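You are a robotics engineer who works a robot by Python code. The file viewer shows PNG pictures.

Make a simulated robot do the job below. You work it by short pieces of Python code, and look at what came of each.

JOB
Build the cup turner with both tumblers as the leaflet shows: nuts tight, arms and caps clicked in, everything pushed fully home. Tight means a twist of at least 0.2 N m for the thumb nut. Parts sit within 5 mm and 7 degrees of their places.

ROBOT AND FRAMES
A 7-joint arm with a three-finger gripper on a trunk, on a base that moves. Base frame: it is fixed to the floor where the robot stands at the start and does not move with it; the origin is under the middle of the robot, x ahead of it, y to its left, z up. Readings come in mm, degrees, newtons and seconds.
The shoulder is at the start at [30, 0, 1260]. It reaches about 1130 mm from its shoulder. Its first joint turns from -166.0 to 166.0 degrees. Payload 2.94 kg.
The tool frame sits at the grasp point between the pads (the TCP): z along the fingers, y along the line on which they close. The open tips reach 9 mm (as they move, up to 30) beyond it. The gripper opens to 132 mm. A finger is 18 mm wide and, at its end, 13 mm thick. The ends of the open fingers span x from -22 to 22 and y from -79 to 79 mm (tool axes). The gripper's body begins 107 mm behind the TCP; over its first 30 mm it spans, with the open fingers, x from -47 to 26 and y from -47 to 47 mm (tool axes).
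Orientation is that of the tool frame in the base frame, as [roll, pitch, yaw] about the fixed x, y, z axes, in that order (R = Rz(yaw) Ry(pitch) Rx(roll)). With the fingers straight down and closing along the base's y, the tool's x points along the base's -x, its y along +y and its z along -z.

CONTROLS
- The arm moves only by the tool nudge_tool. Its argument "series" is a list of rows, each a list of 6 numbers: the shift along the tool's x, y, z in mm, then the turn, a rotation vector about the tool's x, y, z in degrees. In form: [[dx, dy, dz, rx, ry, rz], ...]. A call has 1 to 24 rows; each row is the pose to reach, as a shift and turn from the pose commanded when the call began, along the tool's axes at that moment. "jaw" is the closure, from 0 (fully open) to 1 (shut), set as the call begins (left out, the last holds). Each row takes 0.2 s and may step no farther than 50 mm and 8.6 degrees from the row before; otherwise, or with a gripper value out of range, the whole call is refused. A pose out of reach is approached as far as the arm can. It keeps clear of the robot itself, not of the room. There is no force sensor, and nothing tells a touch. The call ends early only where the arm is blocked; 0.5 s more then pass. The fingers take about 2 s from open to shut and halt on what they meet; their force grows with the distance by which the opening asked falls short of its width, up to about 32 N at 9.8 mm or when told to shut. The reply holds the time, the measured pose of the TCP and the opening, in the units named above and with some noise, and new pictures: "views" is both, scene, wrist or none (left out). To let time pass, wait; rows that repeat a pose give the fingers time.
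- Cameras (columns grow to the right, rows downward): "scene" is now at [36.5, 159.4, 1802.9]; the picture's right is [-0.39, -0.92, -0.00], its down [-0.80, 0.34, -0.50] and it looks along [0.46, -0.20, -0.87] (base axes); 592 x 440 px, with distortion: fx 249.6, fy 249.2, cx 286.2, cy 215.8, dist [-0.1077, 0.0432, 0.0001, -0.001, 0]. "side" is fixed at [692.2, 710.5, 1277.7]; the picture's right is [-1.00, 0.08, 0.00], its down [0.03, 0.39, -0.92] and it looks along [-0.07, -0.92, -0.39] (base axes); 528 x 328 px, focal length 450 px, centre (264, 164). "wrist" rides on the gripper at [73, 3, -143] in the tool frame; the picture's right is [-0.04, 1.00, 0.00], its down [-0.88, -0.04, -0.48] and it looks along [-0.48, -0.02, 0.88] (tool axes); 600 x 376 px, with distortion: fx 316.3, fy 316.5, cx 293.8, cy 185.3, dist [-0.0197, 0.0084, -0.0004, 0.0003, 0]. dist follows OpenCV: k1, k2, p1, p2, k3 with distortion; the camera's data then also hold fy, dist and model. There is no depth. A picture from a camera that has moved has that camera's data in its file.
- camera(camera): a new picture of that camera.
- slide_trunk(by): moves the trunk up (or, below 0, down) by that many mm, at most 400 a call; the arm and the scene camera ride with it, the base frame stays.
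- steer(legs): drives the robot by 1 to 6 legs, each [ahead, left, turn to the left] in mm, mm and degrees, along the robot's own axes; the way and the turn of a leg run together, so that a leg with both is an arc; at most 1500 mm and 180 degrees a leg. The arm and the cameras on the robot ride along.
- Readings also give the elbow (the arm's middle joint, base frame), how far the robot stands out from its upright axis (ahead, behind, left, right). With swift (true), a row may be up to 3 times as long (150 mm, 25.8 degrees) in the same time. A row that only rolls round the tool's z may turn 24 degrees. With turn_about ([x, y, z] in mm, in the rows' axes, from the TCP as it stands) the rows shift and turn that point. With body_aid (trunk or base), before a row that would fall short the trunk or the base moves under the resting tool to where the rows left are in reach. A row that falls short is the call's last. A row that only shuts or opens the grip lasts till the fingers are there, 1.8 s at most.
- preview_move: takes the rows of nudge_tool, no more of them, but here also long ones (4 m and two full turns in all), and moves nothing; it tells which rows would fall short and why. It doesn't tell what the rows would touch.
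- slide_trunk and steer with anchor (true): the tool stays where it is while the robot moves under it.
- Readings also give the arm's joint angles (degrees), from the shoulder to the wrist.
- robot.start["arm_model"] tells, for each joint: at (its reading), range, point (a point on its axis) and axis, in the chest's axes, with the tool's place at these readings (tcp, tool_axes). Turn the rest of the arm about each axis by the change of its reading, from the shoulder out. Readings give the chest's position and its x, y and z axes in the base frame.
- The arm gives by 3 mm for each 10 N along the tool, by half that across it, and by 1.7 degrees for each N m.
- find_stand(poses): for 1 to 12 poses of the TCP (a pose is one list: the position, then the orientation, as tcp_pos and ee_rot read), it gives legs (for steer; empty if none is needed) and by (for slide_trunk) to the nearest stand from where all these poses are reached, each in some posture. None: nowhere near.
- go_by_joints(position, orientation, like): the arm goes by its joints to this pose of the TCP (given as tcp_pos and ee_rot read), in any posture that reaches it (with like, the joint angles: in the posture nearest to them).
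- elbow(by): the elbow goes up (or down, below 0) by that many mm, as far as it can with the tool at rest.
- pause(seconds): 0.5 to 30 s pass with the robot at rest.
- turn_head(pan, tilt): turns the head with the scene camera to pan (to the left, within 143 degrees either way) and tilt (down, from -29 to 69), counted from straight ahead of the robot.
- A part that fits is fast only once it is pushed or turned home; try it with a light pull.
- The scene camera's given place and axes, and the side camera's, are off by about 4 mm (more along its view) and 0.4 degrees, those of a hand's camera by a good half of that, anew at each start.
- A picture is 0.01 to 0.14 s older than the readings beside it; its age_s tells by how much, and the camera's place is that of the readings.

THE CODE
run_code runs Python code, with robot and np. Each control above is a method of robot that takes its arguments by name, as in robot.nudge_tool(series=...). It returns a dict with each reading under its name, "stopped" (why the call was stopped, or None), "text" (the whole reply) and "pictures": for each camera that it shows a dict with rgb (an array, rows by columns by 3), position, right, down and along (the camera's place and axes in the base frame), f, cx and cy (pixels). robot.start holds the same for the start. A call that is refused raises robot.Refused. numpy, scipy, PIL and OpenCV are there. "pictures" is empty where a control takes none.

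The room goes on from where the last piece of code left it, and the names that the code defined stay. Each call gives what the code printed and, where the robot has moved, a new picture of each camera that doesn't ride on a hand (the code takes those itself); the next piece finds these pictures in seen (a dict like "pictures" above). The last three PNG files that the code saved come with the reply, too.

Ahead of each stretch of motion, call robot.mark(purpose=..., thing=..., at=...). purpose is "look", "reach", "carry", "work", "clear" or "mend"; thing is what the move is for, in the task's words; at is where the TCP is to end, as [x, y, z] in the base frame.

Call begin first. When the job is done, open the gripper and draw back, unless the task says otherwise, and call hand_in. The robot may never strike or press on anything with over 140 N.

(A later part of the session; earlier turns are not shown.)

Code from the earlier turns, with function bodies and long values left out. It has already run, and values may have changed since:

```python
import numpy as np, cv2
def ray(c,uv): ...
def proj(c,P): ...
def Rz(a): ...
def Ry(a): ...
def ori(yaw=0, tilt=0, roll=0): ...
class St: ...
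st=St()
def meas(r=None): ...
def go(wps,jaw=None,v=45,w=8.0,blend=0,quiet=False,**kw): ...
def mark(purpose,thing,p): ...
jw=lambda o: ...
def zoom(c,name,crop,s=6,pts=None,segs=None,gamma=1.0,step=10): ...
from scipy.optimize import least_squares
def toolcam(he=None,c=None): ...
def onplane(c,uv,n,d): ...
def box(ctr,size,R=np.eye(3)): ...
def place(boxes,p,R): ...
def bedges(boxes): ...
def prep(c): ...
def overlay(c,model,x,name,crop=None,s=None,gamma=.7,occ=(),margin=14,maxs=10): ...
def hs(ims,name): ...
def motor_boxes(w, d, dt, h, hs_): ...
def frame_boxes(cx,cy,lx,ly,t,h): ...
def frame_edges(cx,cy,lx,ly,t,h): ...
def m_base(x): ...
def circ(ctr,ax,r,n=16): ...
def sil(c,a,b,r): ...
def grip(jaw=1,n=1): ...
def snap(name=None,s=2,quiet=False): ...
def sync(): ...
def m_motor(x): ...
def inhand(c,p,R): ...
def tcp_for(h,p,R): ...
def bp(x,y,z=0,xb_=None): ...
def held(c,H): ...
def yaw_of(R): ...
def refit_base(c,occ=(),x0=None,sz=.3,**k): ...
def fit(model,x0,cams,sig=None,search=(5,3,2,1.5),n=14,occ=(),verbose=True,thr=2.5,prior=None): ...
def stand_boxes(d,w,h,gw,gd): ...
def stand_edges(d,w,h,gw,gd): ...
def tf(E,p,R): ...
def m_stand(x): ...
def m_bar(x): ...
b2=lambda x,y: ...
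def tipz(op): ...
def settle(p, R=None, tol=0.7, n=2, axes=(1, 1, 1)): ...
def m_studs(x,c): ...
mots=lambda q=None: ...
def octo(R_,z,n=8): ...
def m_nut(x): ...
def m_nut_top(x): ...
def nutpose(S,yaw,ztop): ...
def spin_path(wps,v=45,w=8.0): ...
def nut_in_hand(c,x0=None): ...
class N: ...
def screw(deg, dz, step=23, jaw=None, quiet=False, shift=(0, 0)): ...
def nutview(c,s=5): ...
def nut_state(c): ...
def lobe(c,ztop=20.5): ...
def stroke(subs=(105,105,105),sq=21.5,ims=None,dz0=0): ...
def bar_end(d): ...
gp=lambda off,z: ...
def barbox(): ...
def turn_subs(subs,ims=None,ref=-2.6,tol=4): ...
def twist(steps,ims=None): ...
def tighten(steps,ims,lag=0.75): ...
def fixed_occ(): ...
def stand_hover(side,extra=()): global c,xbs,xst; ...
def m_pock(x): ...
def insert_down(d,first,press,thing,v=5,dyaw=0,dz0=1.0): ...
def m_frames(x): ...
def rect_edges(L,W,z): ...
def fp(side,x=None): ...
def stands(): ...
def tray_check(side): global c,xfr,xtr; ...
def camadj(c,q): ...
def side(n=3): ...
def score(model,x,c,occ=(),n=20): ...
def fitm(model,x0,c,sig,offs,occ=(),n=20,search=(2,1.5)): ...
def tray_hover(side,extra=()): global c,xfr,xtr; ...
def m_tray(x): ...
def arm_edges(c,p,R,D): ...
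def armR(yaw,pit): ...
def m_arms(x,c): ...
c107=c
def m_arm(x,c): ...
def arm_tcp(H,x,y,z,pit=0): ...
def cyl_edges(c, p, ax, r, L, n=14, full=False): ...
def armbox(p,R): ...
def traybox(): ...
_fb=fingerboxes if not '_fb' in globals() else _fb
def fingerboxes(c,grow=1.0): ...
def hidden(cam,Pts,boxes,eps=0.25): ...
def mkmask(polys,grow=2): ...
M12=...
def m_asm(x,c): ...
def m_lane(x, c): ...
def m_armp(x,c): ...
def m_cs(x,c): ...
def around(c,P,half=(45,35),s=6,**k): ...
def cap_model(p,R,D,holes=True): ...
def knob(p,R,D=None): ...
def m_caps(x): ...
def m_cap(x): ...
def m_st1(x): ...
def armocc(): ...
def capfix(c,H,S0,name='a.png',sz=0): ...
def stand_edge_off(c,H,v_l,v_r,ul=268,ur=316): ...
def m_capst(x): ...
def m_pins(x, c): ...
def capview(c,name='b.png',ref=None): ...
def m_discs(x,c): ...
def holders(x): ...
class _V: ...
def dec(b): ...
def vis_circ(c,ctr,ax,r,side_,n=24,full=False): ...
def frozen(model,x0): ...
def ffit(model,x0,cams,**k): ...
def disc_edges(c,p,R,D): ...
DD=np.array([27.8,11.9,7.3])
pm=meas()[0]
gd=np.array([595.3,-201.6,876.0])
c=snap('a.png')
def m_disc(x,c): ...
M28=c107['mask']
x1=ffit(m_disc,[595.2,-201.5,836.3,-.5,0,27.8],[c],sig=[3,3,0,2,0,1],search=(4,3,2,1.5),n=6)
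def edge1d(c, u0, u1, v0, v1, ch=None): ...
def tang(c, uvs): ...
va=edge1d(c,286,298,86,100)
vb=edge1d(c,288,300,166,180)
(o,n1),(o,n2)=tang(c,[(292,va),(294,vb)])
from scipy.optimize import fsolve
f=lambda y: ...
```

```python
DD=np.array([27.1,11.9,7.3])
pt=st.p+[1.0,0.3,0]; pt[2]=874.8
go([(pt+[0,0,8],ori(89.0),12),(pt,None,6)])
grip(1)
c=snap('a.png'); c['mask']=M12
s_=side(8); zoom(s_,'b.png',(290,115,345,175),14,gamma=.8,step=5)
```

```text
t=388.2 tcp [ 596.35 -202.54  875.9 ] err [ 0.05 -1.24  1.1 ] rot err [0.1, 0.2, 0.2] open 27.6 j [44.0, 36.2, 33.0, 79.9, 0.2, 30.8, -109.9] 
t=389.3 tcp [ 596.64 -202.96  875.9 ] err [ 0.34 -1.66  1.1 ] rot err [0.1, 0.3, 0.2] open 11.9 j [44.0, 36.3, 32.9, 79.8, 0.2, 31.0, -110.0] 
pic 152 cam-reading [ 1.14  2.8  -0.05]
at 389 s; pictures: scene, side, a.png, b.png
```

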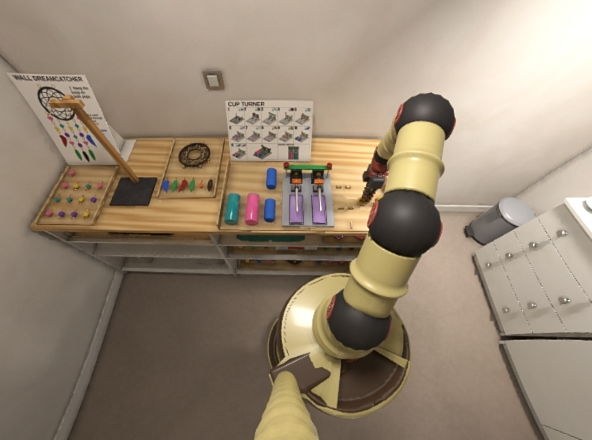

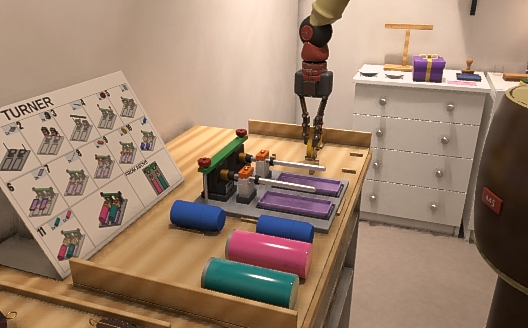

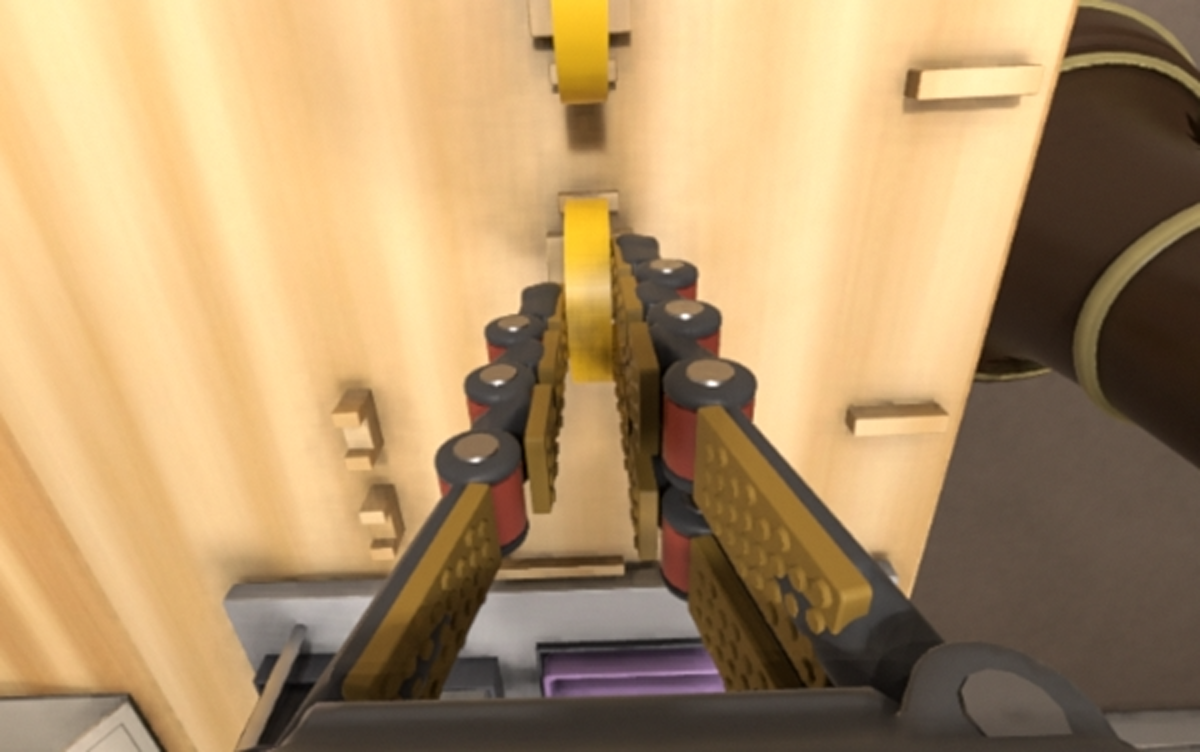

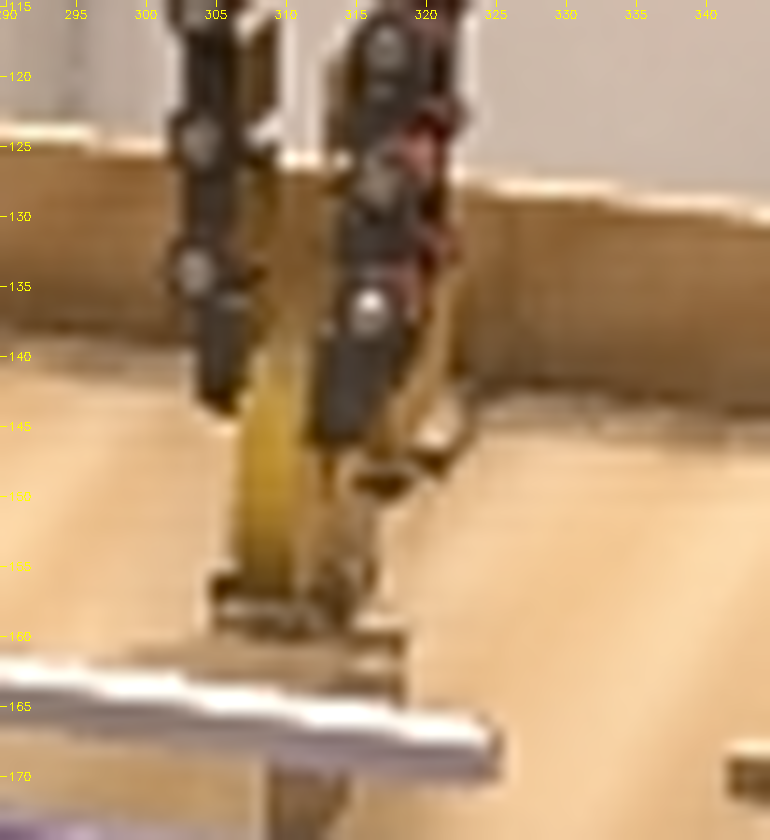

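```python
def disc_inhand(c,z0,sz=0.8,va=(92,106),vb=(183,197)):
    t=toolcam(c=c); a=edge1d(c,288,299,*va); b=edge1d(c,290,301,*vb)
    ns=[]
    for uv in[(293.5,a),(295.5,b)]:
        o,v=ray(t,uv); n=np.array([v[2],0,-v[0]]); ns.append(n/np.linalg.norm(n))
    f=lambda y:[(abs((np.array([y[0],0,y[1]])-o)@n)-DD[0])/0.15 for n in ns]+[(y[1]-z0)/sz]
    s=least_squares(f,[0,z0]); print('edges',a,b,'in hand x,z',s.x,'res',s.fun); return s.x
hx,hz=disc_inhand(c,39.8)
HD=(np.array([hx,-0.1,hz]),ori(90).T@np.eye(3))
EndR=np.array([516.3,8.6,870.0])
pt,Rt=tcp_for(HD,EndR+[-14,0,-0.8],Rz(-0.95)); print(pt)
mark('carry','disc',pt)
p0=st.p.copy()
go([(p0+[0,0,14],None,12),(p0+[-15,15,36],Rt,35),(np.array([498,-50,pt[2]+3]),Rt,45),(pt+[-3,-8,1],Rt,35),(pt,Rt,8)])
c=snap('a.png'); c['mask']=M12
s_=side(10); zoom(s_,'b.png',(300,140,360,195),14,gamma=.8,step=5)
```

```text
edges 99.45628899987607 190.30949830170292 in hand x,z [ 1.67 39.34] res [ 0.34  0.38 -0.58]
[502.23  10.27 908.54]
t=391.9 tcp [502.62  10.03 911.2 ] err [ 0.4  -0.24  2.66] rot err [0.1, 0.3, 0.15] open 11.9 j [23.8, 18.5, 40.3, 100.1, 0.5, 21.1, -90.1] 
pic 153 cam-reading [ 0.5   1.22 -1.28]
at 392 s; pictures: scene, side, a.png, b.png
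```

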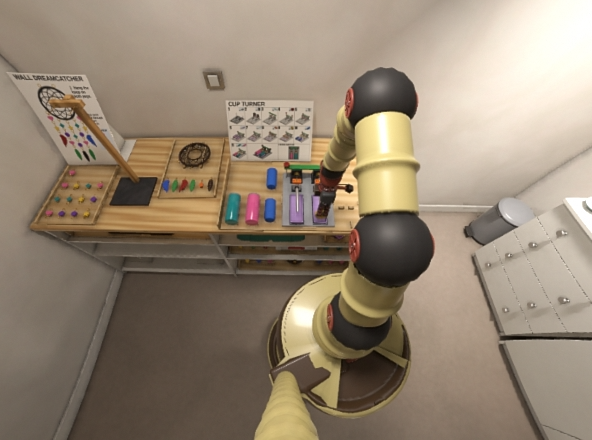

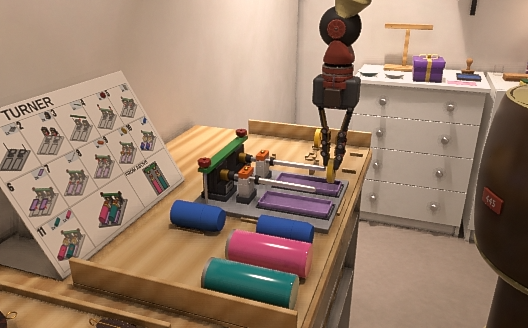

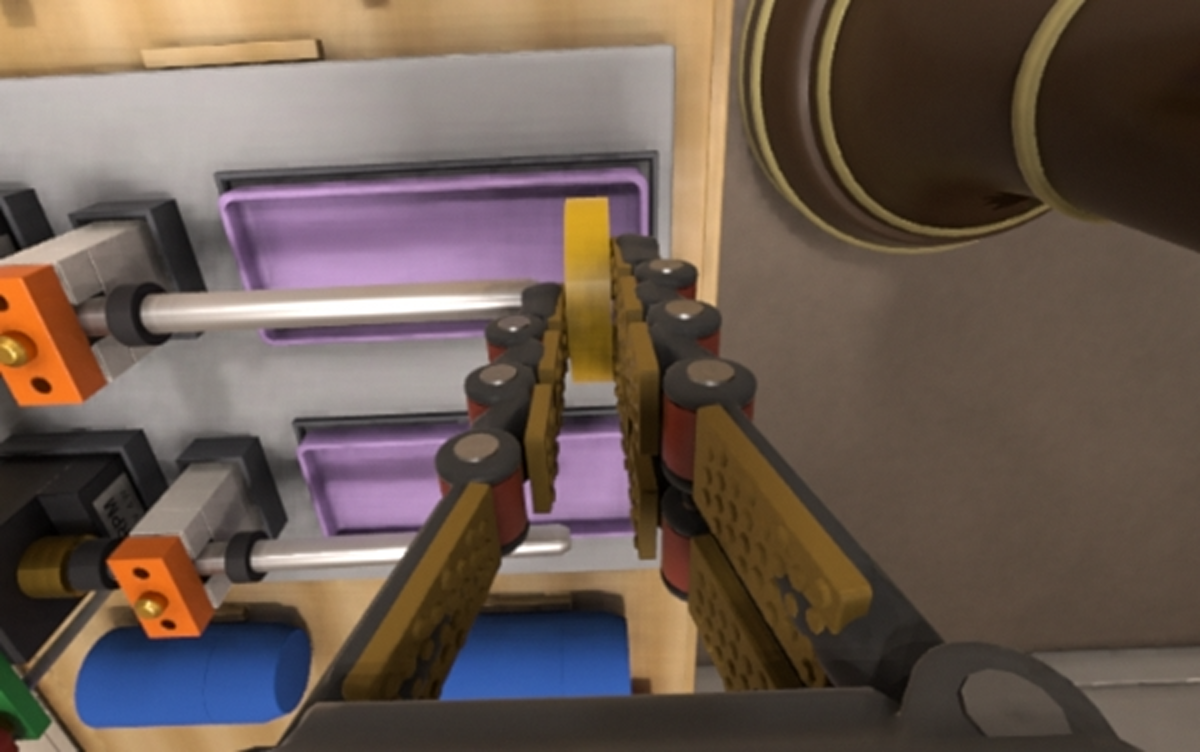

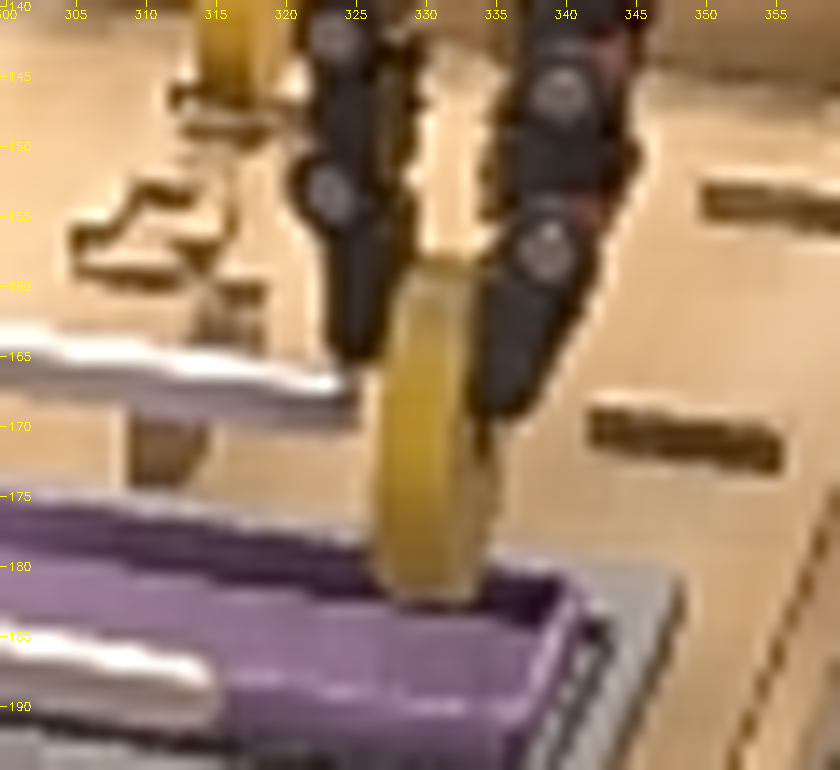

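```python
def m_shaft(x,c):
    # free end (X,Y,z), yaw, pitch, radius
    ax=armR(x[3],x[4])[:,0]; E=[]
    for s0,s1 in[(6,30),(30,55),(55,80),(80,112)]: E+=sil(c,x[:3]+ax*s0,x[:3]+ax*s1,x[5])
    return E,[]
def align(c,s_,H,End,names=('a.png','b.png'),crop=(300,150,345,190)):
    p,R=held(c,H)
    xs=fit(m_shaft,np.r_[End,-0.95,0,5.9],[c,s_],sig=[0,4,4,2,2,.3],search=(3,2,1.5,1.2),n=10)
    xk=ffit(m_disc,np.r_[p,yaw_of(R),0],[c,s_],sig=[3,3,3,1,0],occ=_fb(c,0)*0,search=(2.5,1.5,1.2),n=5)
    both=lambda x,cc:(m_shaft(xs,cc)[0]+m_disc(xk,cc)[0],[])
    overlay(c,both,xs,names[0],crop=(150,85,330,200),s=6); overlay(s_,both,xs,names[1],crop=crop,s=20,gamma=.8)
    print('held',p,' shaft end - disc',xs[:3]-xk[:3]); return xs,xk
xs,xk=align(c,s_,HD,EndR)
```

```text
fit [516.3    8.78 868.73  -0.92  -0.08   4.56] sd [0.29 0.68 0.26 0.61 0.06] n [76, 78] med px [0.1, 0.45]
fit [502.79   6.88 874.75  -1.93   0.  ] sd [0.12 0.2  0.48 0.33] n [96, 161] med px [0.1, 0.32]
held [502.5    8.43 871.86]  shaft end - disc [13.51  1.9  -6.03]
at 392 s; pictures: a.png, b.png
```

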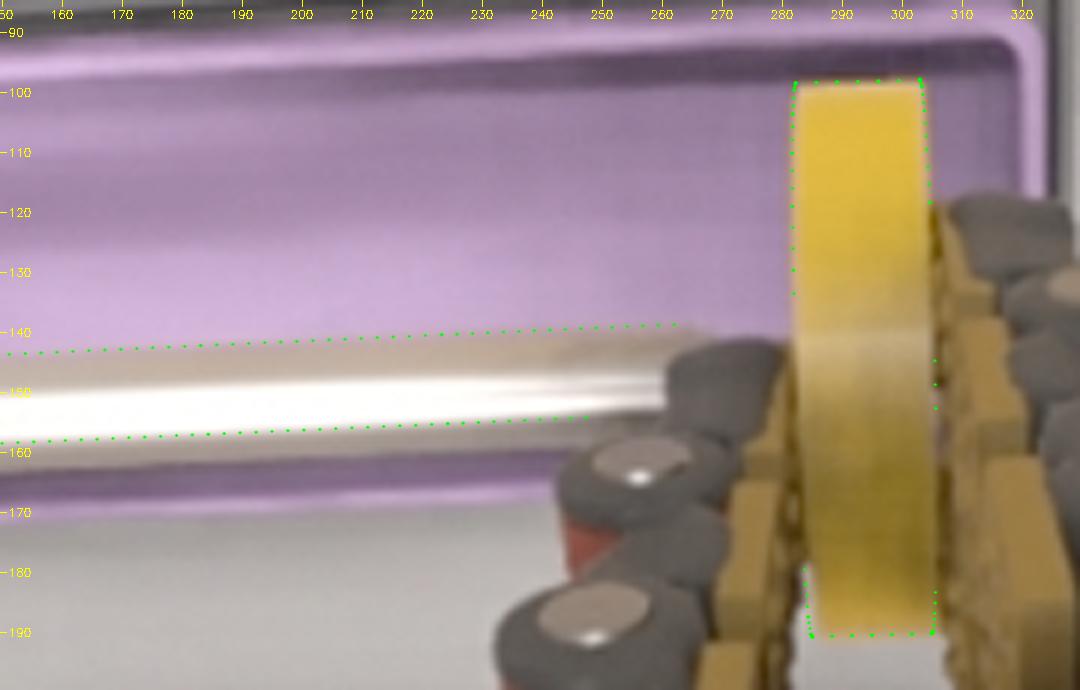

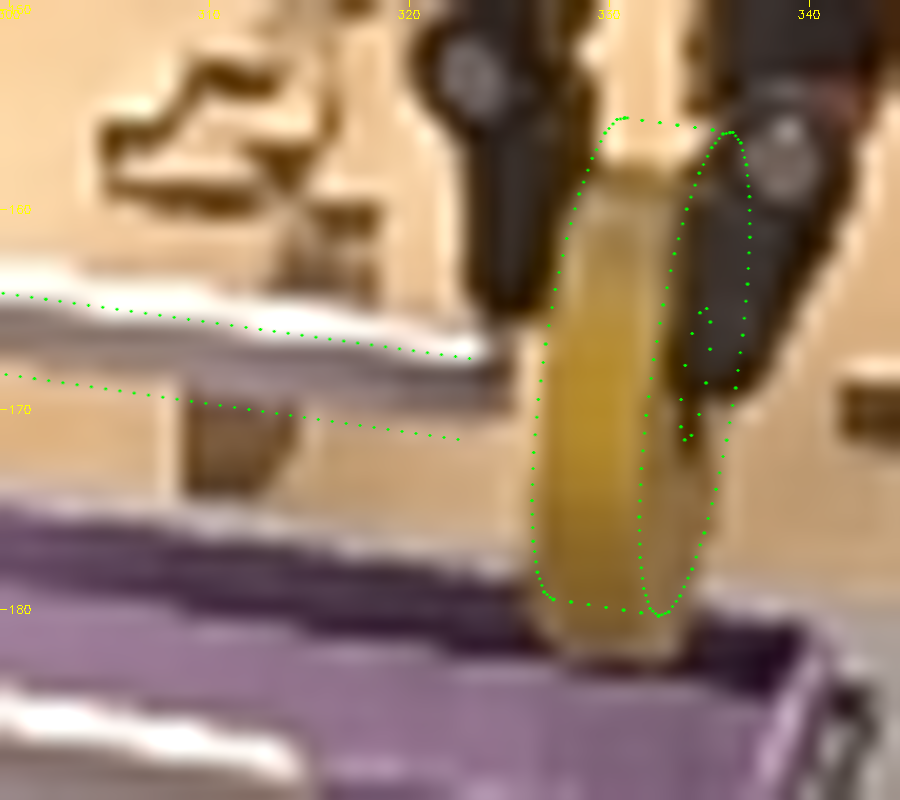

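```python
np.set_printoptions(linewidth=220)
im=np.asarray(s_['rgb'],float)
for u in(304,318,321): print(u,[(v,tuple(im[v,u].astype(int).tolist())) for v in range(160,174)])
for u in(331,332): print(u,[(v,tuple(im[v,u].astype(int).tolist())) for v in range(154,162)])
for u in(330,331): print(u,[(v,tuple(im[v,u].astype(int).tolist())) for v in range(179,187)])
p,R=held(c,HD)
print('disc centre proj',proj(s_,np.array([p])),'px/mm',450/((p-s_['position'])@s_['along']))
print('shaft proj',proj(s_,np.array([[560,7.9,870],[528,8.4,870],[521,8.5,870],[502.5,8.8,870]])))
```

```text
304 [(160, (246, 200, 148)), (161, (240, 192, 140)), (162, (232, 188, 142)), (163, (211, 175, 143)), (164, (255, 245, 226)), (165, (224, 204, 192)), (166, (123, 103, 93)), (167, (135, 111, 99)), (168, (163, 130, 107)), (169, (218, 175, 135)), (170, (215, 167, 117)), (171, (217, 167, 115)), (172, (215, 167, 117)), (173, (213, 171, 132))]
318 [(160, (115, 76, 34)), (161, (114, 76, 36)), (162, (180, 140, 99)), (163, (136, 95, 56)), (164, (118, 81, 47)), (165, (158, 129, 105)), (166, (255, 246, 233)), (167, (135, 117, 112)), (168, (99, 80, 79)), (169, (122, 101, 98)), (170, (142, 113, 99)), (171, (174, 137, 105)), (172, (180, 139, 96)), (173, (182, 140, 94))]
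321 [(160, (240, 194, 143)), (161, (239, 193, 140)), (162, (234, 187, 134)), (163, (231, 183, 131)), (164, (223, 176, 128)), (165, (191, 152, 115)), (166, (221, 193, 172)), (167, (246, 227, 217)), (168, (97, 81, 76)), (169, (100, 81, 78)), (170, (118, 92, 80)), (171, (181, 145, 116)), (172, (193, 150, 109)), (173, (193, 149, 105))]
331 [(154, (242, 192, 135)), (155, (240, 190, 133)), (156, (242, 193, 136)), (157, (236, 190, 134)), (158, (140, 100, 46)), (159, (126, 91, 41)), (160, (152, 119, 72)), (161, (146, 112, 64))]
332 [(154, (239, 188, 130)), (155, (238, 187, 129)), (156, (239, 188, 129)), (157, (239, 191, 132)), (158, (155, 114, 58)), (159, (129, 94, 44)), (160, (147, 115, 70)), (161, (155, 123, 79))]
330 [(179, (109, 75, 24)), (180, (107, 75, 30)), (181, (97, 67, 32)), (182, (93, 67, 49)), (183, (49, 26, 28)), (184, (115, 90, 107)), (185, (110, 83, 105)), (186, (105, 77, 101))]
331 [(179, (109, 75, 29)), (180, (107, 75, 32)), (181, (99, 70, 34)), (182, (106, 80, 60)), (183, (48, 25, 24)), (184, (116, 91, 106)), (185, (108, 81, 103)), (186, (106, 78, 102))]
disc centre proj [[331.57 169.3 ]] px/mm 0.44995235352017016
shaft proj [[306.38 166.61]
 [320.24 168.55]
 [323.31 168.98]
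 [331.48 170.13]]
at 392 s; pictures: none, as the robot has not moved
```

```python
uxs=Rz(-0.95)[:,0]
p_in=st.p+[0,0.7,1.0]
mark('work','disc',meas()[0]+uxs*130)
go([(p_in+uxs*5,None,5),(p_in+uxs*26,None,4)])
c=snap('a.png'); c['mask']=M12
s_=side(6); zoom(s_,'b.png',(290,140,350,195),14,gamma=.8,step=5)
```

```text
t=393.8 tcp [527.49   9.42 911.9 ] err [-0.73 -1.12  2.36] rot err [0.3, -0.1, 0.05] open 11.9 j [23.9, 20.8, 39.1, 96.9, 0.7, 23.0, -90.3] 
pic 154 cam-reading [0.43 2.91 0.13]
at 394 s; pictures: scene, side, a.png, b.png
```

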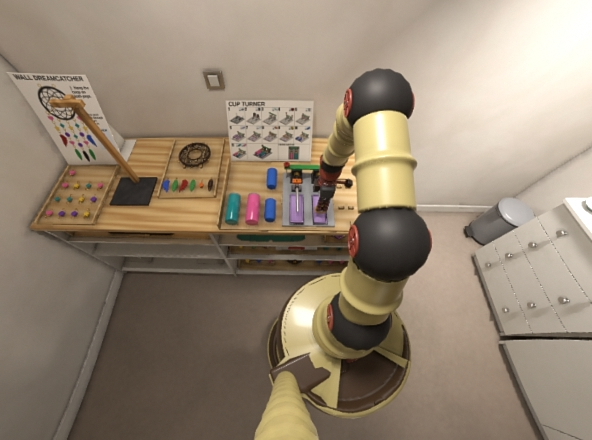

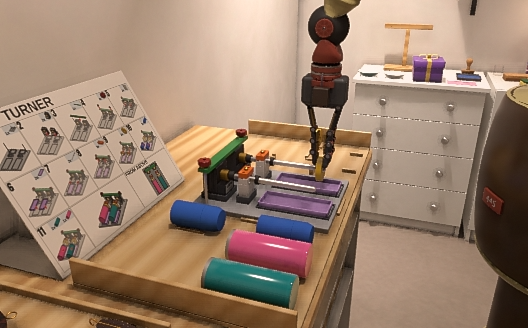

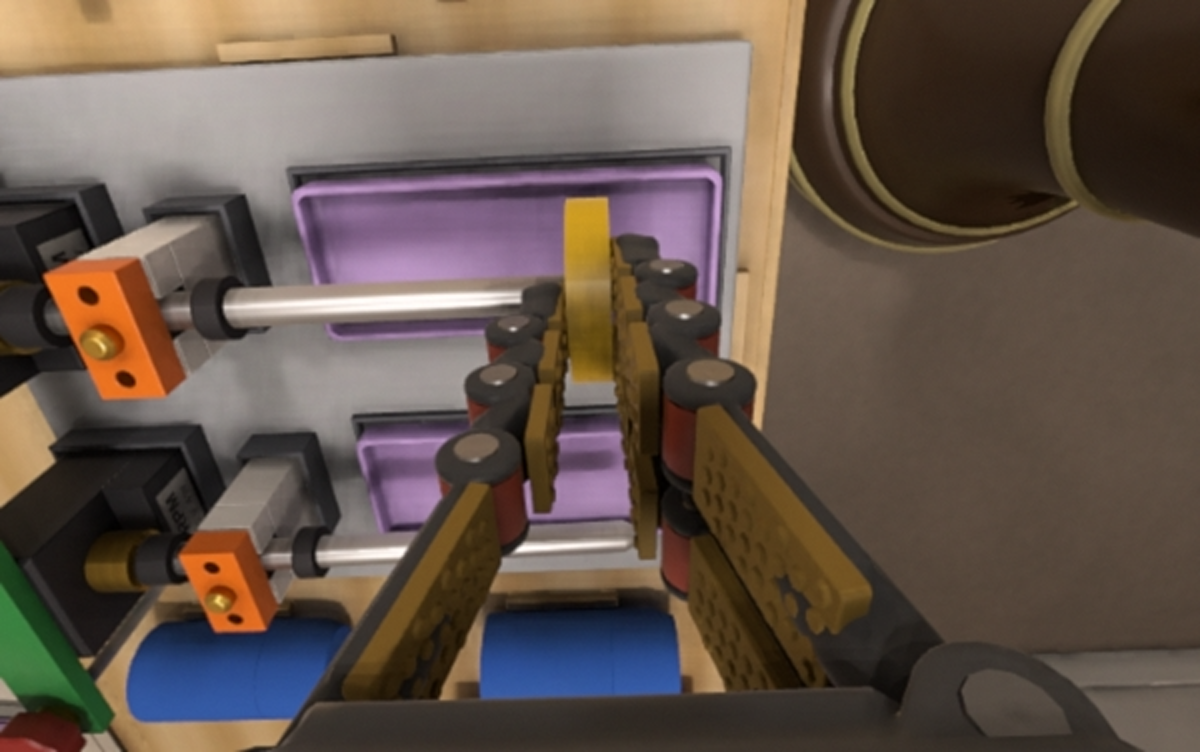

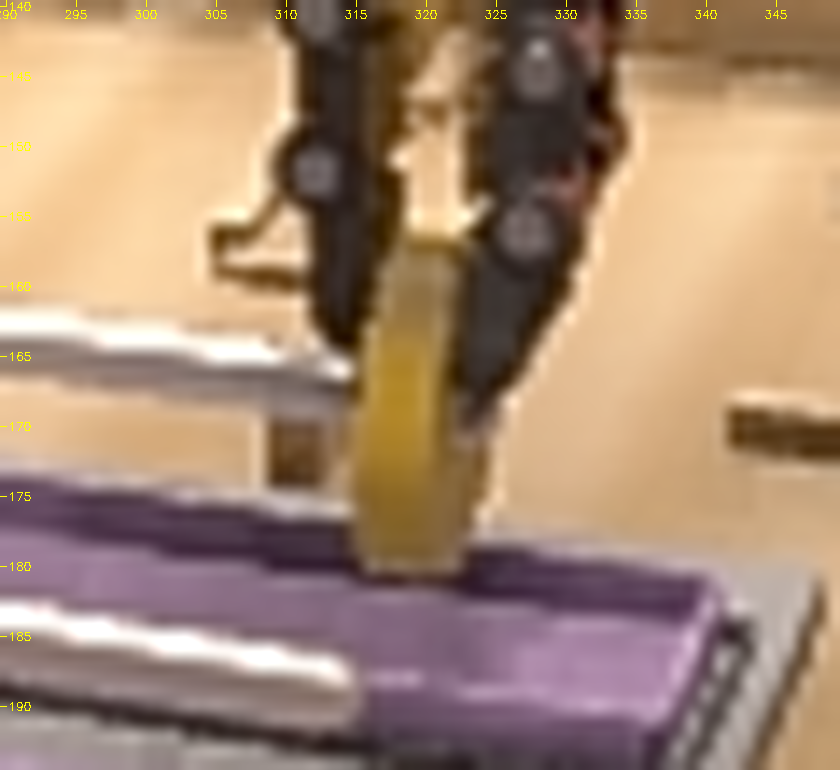

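```python
go([(p_in+uxs*115+[0,0,-0.5],None,18),(p_in+uxs*127+[0,0,-0.6],None,6)])
c=snap('a.png'); c['mask']=M12
s_=side(6); zoom(s_,'b.png',(240,130,300,185),14,gamma=.8,step=5)
zoom(c,'c.png',(190,90,330,200),7,gamma=.7)
```

```text
t=395.9 tcp [629.77   7.3  912.4 ] err [ 0.56 -1.56  3.46] rot err [0.3, -0.1, 0.05] open 11.9 j [24.0, 31.6, 33.1, 82.5, 0.6, 32.4, -90.3] 
pic 155 cam-reading [ 1.81  1.84 -1.41]
at 396 s; pictures: scene, side, a.png, b.png, c.png
```

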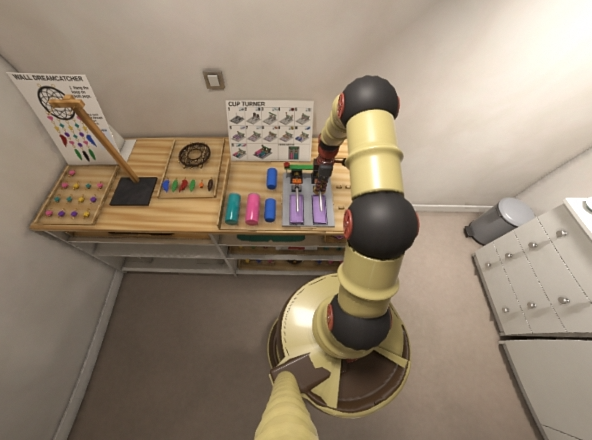

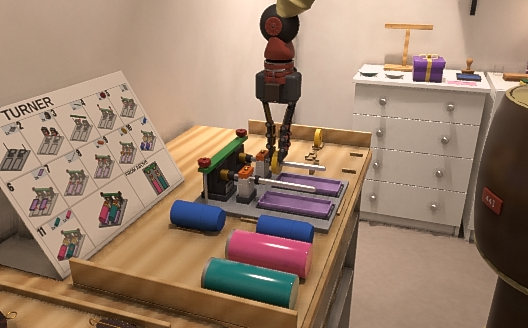

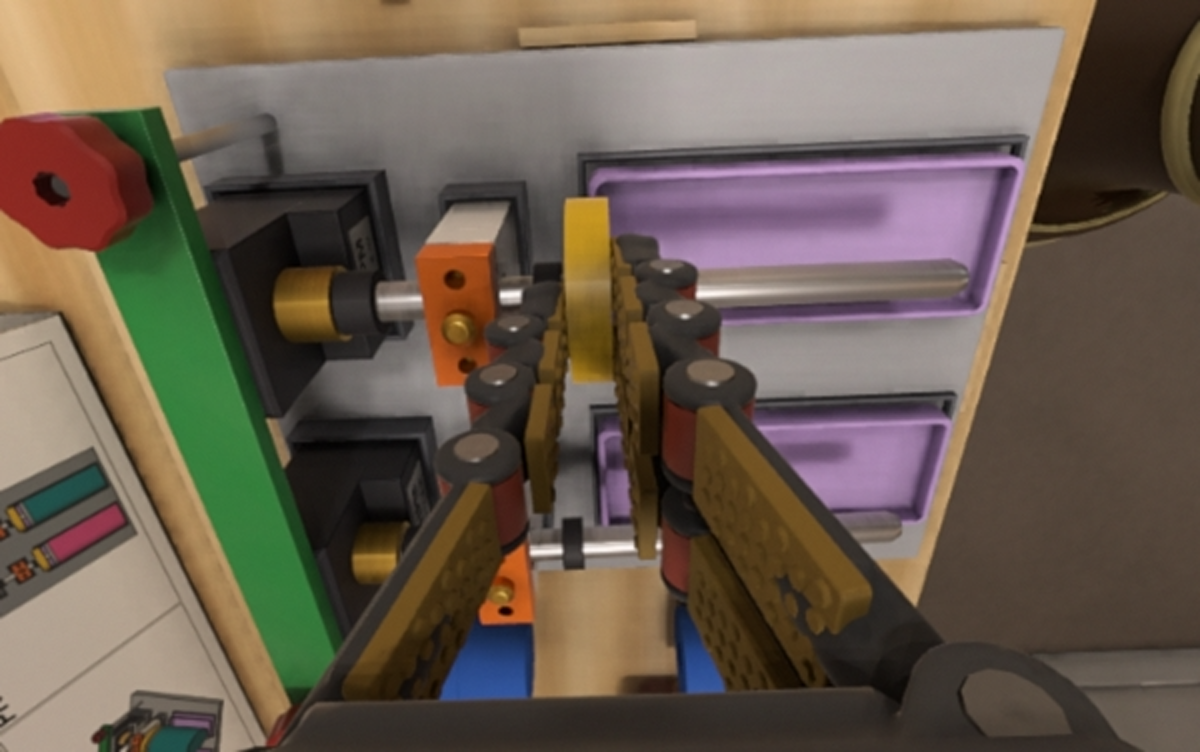

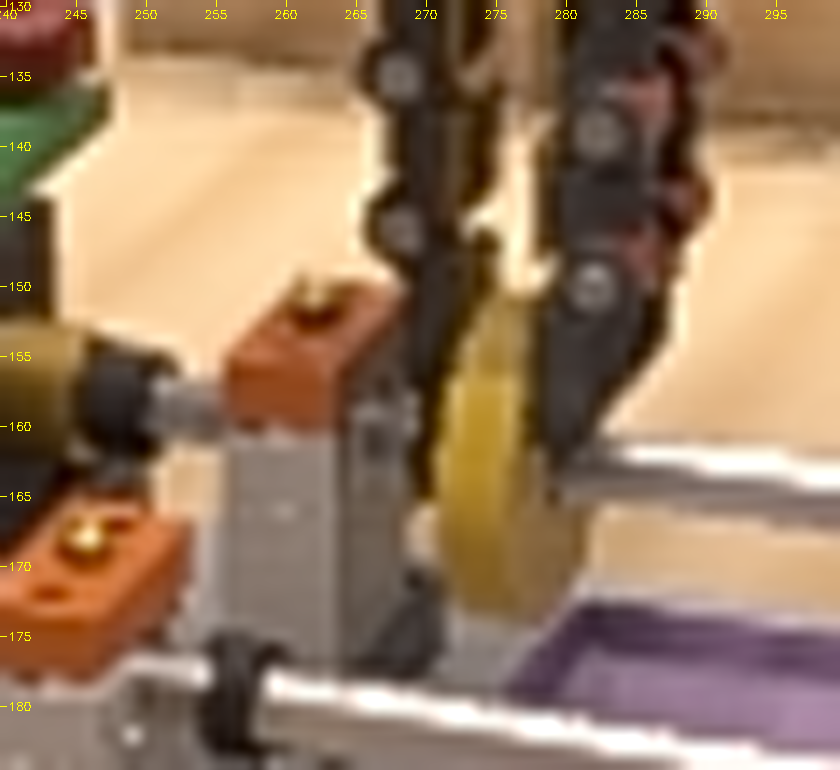

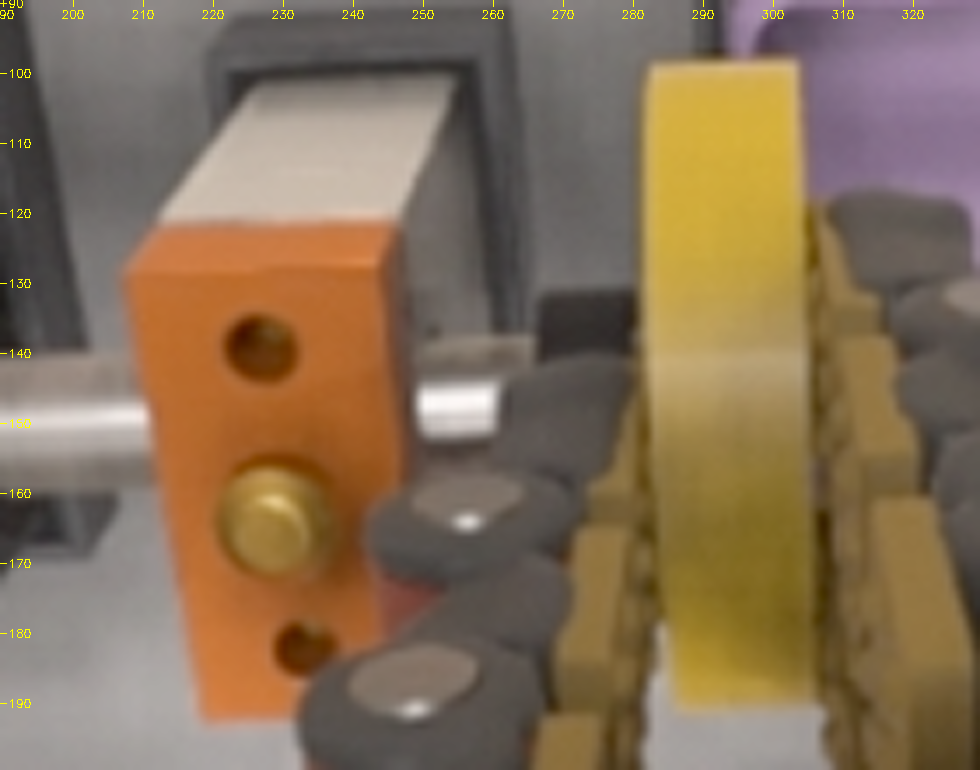

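```python
c155=c; p_mid=st.p.copy()
go([(p_mid+uxs*5.2,None,2.5)])
c=snap(); c156=c
hs([zoom(k,None,(235,90,325,200),7,gamma=.6) for k in(c155,c156)],'a.png')
```

```text
t=396.6 tcp [632.15   6.58 912.4 ] err [-2.26 -2.19  3.46] rot err [0.1, 0.2, 0.05] open 11.9 j [24.0, 32.2, 32.8, 81.8, 0.6, 33.2, -90.2] 
pic 156 cam-reading [ 1.28  2.87 -1.12]
at 397 s; pictures: scene, side, a.png
```

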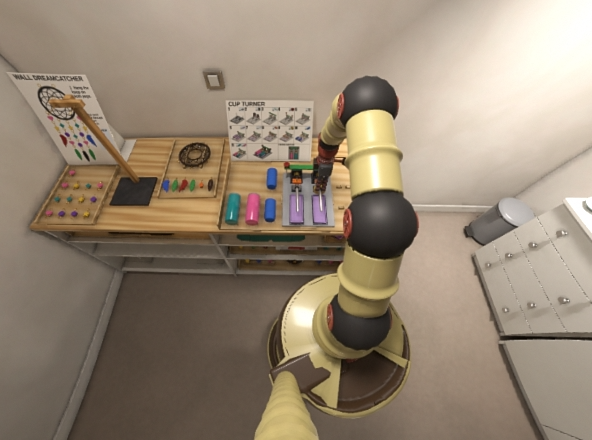

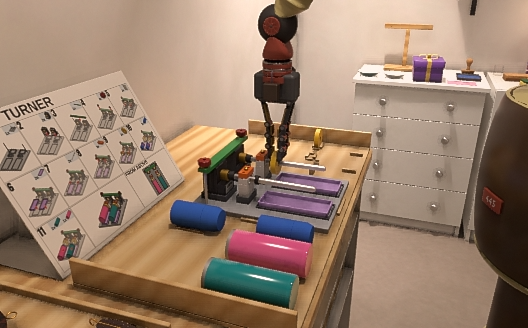

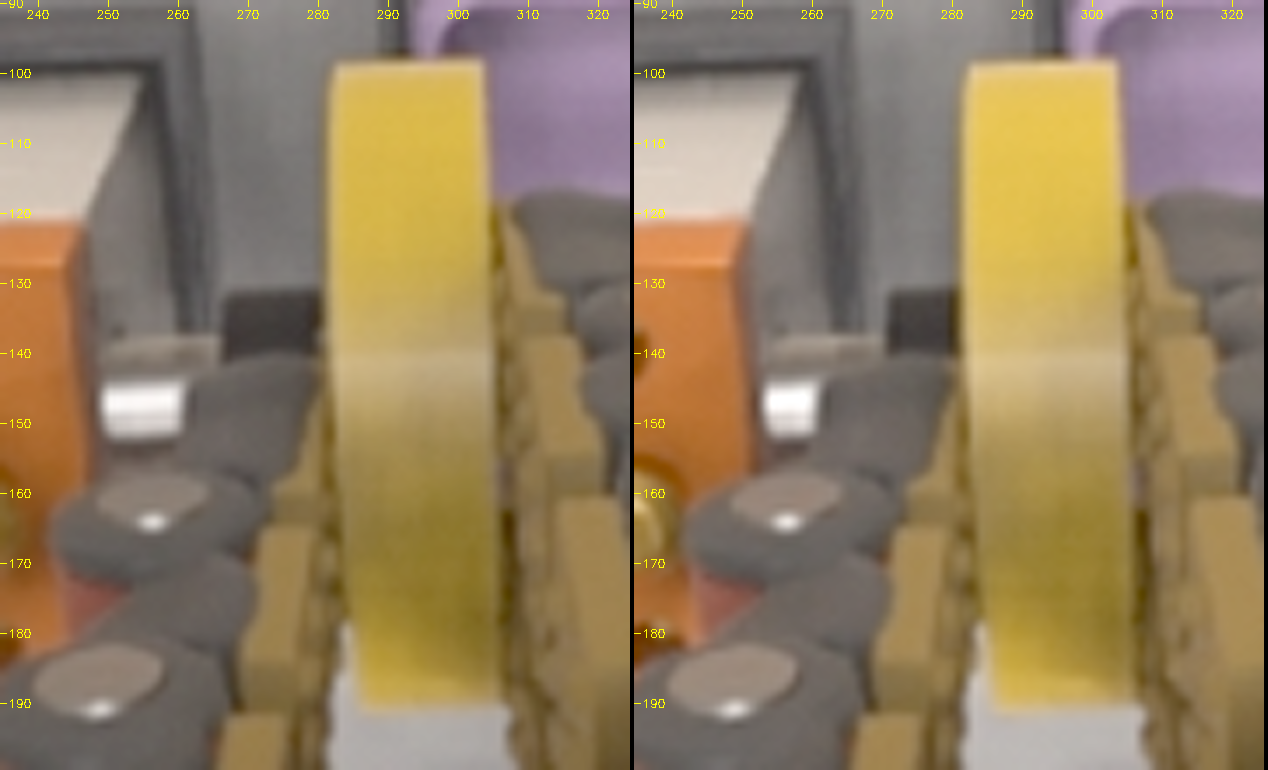

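```python
t=toolcam(c=c)
print('collar far edge if butting', proj(t,np.array([[hx+9.3,-6.05-7.9,hz-3.4],[hx+9.3,-6.05,hz-3.4]])))
im=np.asarray(c['rgb'],float).sum(2)/3
print(np.round(im[133:138,264:286].mean(0)))
print(np.round(np.asarray(c155['rgb'],float).sum(2)[133:138,264:286].mean(0)/3))
```

```text
collar far edge if butting [[269.99 133.92]
 [283.46 133.33]]
[ 44.  48.  56.  56.  71.  77.  70.  37.  24.  27.  28.  27.  27.  27.  26.  25.  19.  49. 112. 140. 140. 137.]
[ 49.  59.  48.  30.  25.  26.  26.  26.  26.  26.  25.  24.  24.  24.  22.  19.  28.  64. 110. 127. 125. 123.]
at 397 s; pictures: none, as the robot has not moved
```

```python
pm=meas()[0]
mark('clear','disc',[pm[0],pm[1],935])
go([(np.array([pm[0]-0.5,st.p[1],st.p[2]+0.5]),None)],quiet=True)
grip(jw(19))
go([(np.array([pm[0]-0.7,st.p[1],933]),None,12)],quiet=True)
gd=np.array([595.2,-282.5,875.0])
mark('reach','disc',gd)
go([(np.array([622,-70,938]),None,45),(gd+[3,30,42],ori(89.0),45),(gd+[0,0,26],ori(89.0),25)],jaw=jw(28))
c=snap('a.png'); c['mask']=M28
va=edge1d(c,286,298,86,100); vb=edge1d(c,288,300,166,180); print(va,vb)
(o,n1),(o,n2)=tang(c,[(292,va),(294,vb)])
f=lambda y:[abs((np.array([0,y[0],808.5+y[1]])-o)@n1)-y[1],abs((np.array([0,y[0],808.5+y[1]])-o)@n2)-y[1]]
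yy=fsolve(f,[-283,27.5]); print(yy)
x1=ffit(m_disc,[595.2,yy[0],835.6,-.9,0],[c],sig=[3,0,0,2,0],search=(4,3,2,1.5),n=6)
print(inhand(c,x1[:3],np.eye(3))[0])
s_=side(6); zoom(s_,'b.png',(240,130,300,185),14,gamma=.8,step=5)
```

```text
t=398.0 tcp [631.17   6.59 912.3 ] err [-0.48 -2.18  2.86] rot err [0.1, -0.1, -0.05] open 18.4 j [24.0, 31.8, 33.0, 82.3, 0.6, 32.6, -90.3] 
t=401.2 tcp [ 594.8  -283.88  903.6 ] err [-0.4  -1.38  2.6 ] rot err [0.2, -0.0, 0.0] open 27.5 j [51.1, 37.1, 30.9, 75.9, 0.6, 35.9, -117.3] 
pic 157 cam-reading [ 0.63  1.98 -2.45]
90.16466334353962 171.7034634910188
[-284.48   27.46]
fit [ 594.68 -284.48  835.6    -1.17    0.  ] sd [0.07 0.24] n [192] med px [0.14]
[ 0.84  0.1  68.  ]
at 401 s; pictures: scene, side, a.png, b.png
```

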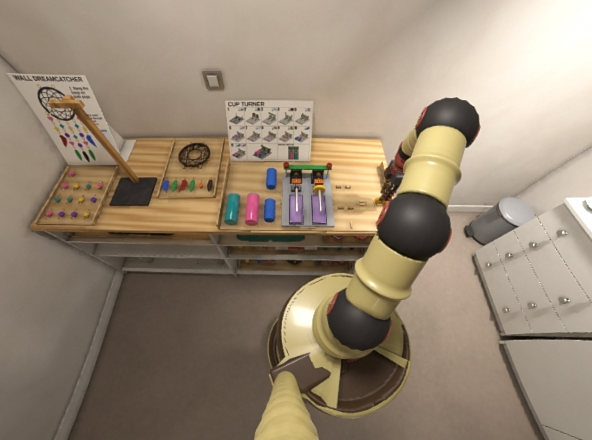

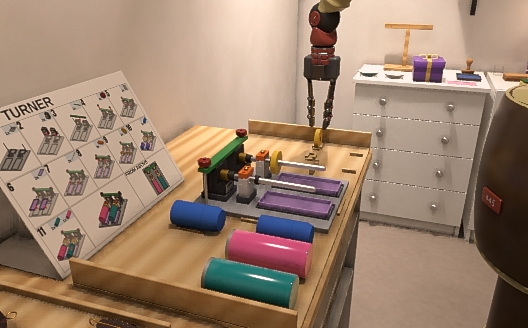

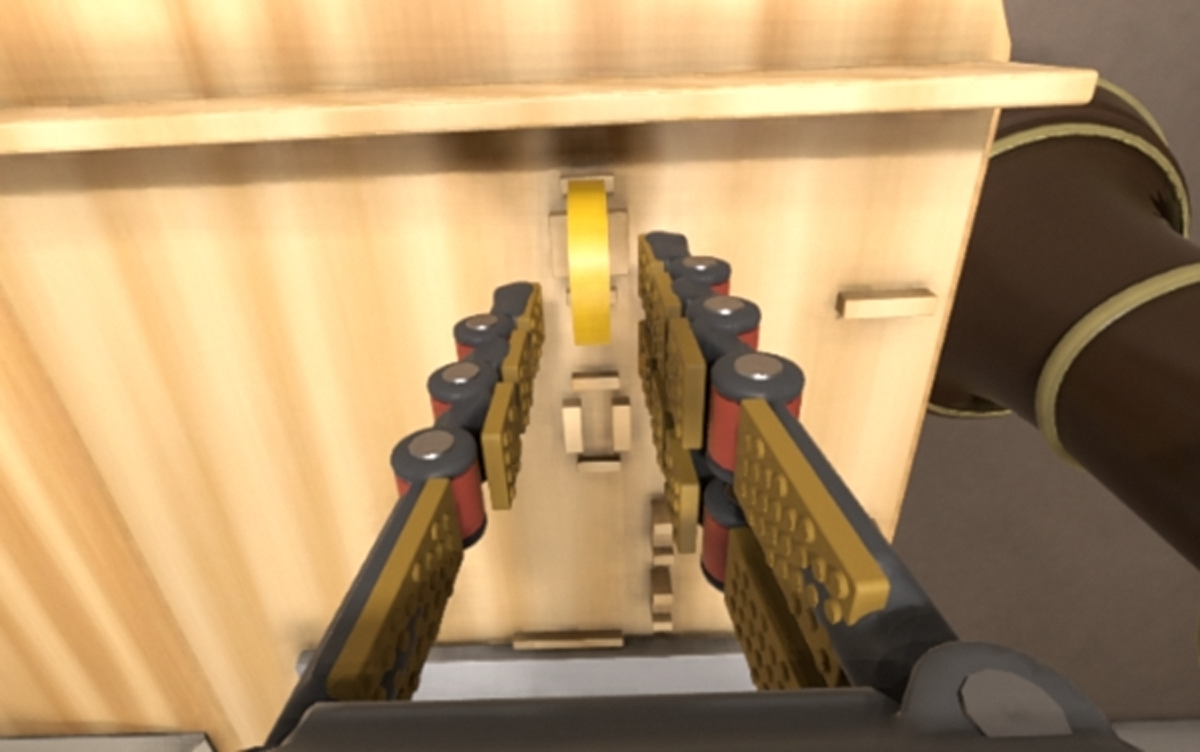

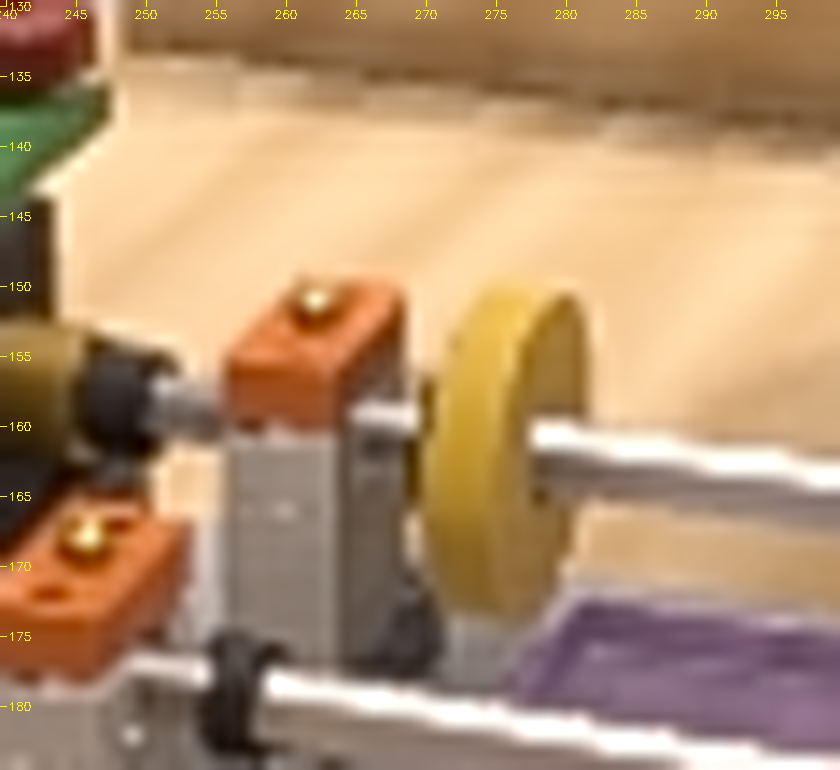

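```python
pt=st.p+[0,-0.3,0]; pt[2]=874.0
go([(pt+[0,0,8],ori(88.9),12),(pt,None,6)])
grip(1)
c=snap(); c['mask']=M12
hx,hz=disc_inhand(c,c['tp'][2]-836.4)
HD2=(np.array([hx,-0.1,hz]),ori(90).T@np.eye(3))
EndL=np.array([517.6,112.5,870.3])
pt,Rt=tcp_for(HD2,EndL+[-14,0,-0.3],Rz(-0.95)); print(pt)
mark('carry','disc',pt)
p0=st.p.copy()
go([(p0+[0,0,14],None,12),(p0+[-12,18,36],Rt,35),(np.array([494,-40,pt[2]+3]),Rt,45),(np.array([494,55,pt[2]+2]),Rt,45),(pt+[-3,-8,0.5],Rt,35),(pt,Rt,8)])
c=snap(); c['mask']=M12
s_=side(10); zoom(s_,'b.png',(290,160,345,210),15,gamma=.8,step=5)
zoom(c,'a.png',(150,85,330,200),6,gamma=.7)
```

```text
t=402.4 tcp [ 596.36 -283.97  872.6 ] err [ 1.16 -1.17 -1.4 ] rot err [0.2, -0.0, 0.1] open 27.5 j [51.0, 39.9, 31.5, 74.4, 0.5, 34.1, -117.3] 
t=403.6 tcp [ 596.57 -283.45  872.7 ] err [ 1.37 -0.65 -1.3 ] rot err [0.2, 0.1, 0.1] open 12.1 j [51.0, 39.9, 31.5, 74.3, 0.5, 34.2, -117.2] 
pic 158 cam-reading [ 1.14  2.81 -0.38]
edges 99.91200037929366 192.14897820525823 in hand x,z [ 2.2  36.09] res [ 0.15  0.17 -0.26]
[503.54 114.7  906.09]
t=407.7 tcp [501.87 112.16 906.2 ] err [-1.67 -2.55  0.11] rot err [0.2, -0.0, -0.05] open 12.1 j [11.6, 19.3, 40.9, 98.1, 0.9, 21.5, -78.1] 
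pic 159 cam-reading [1.04 3.16 0.77]
at 408 s; pictures: scene, side, b.png, a.png
```

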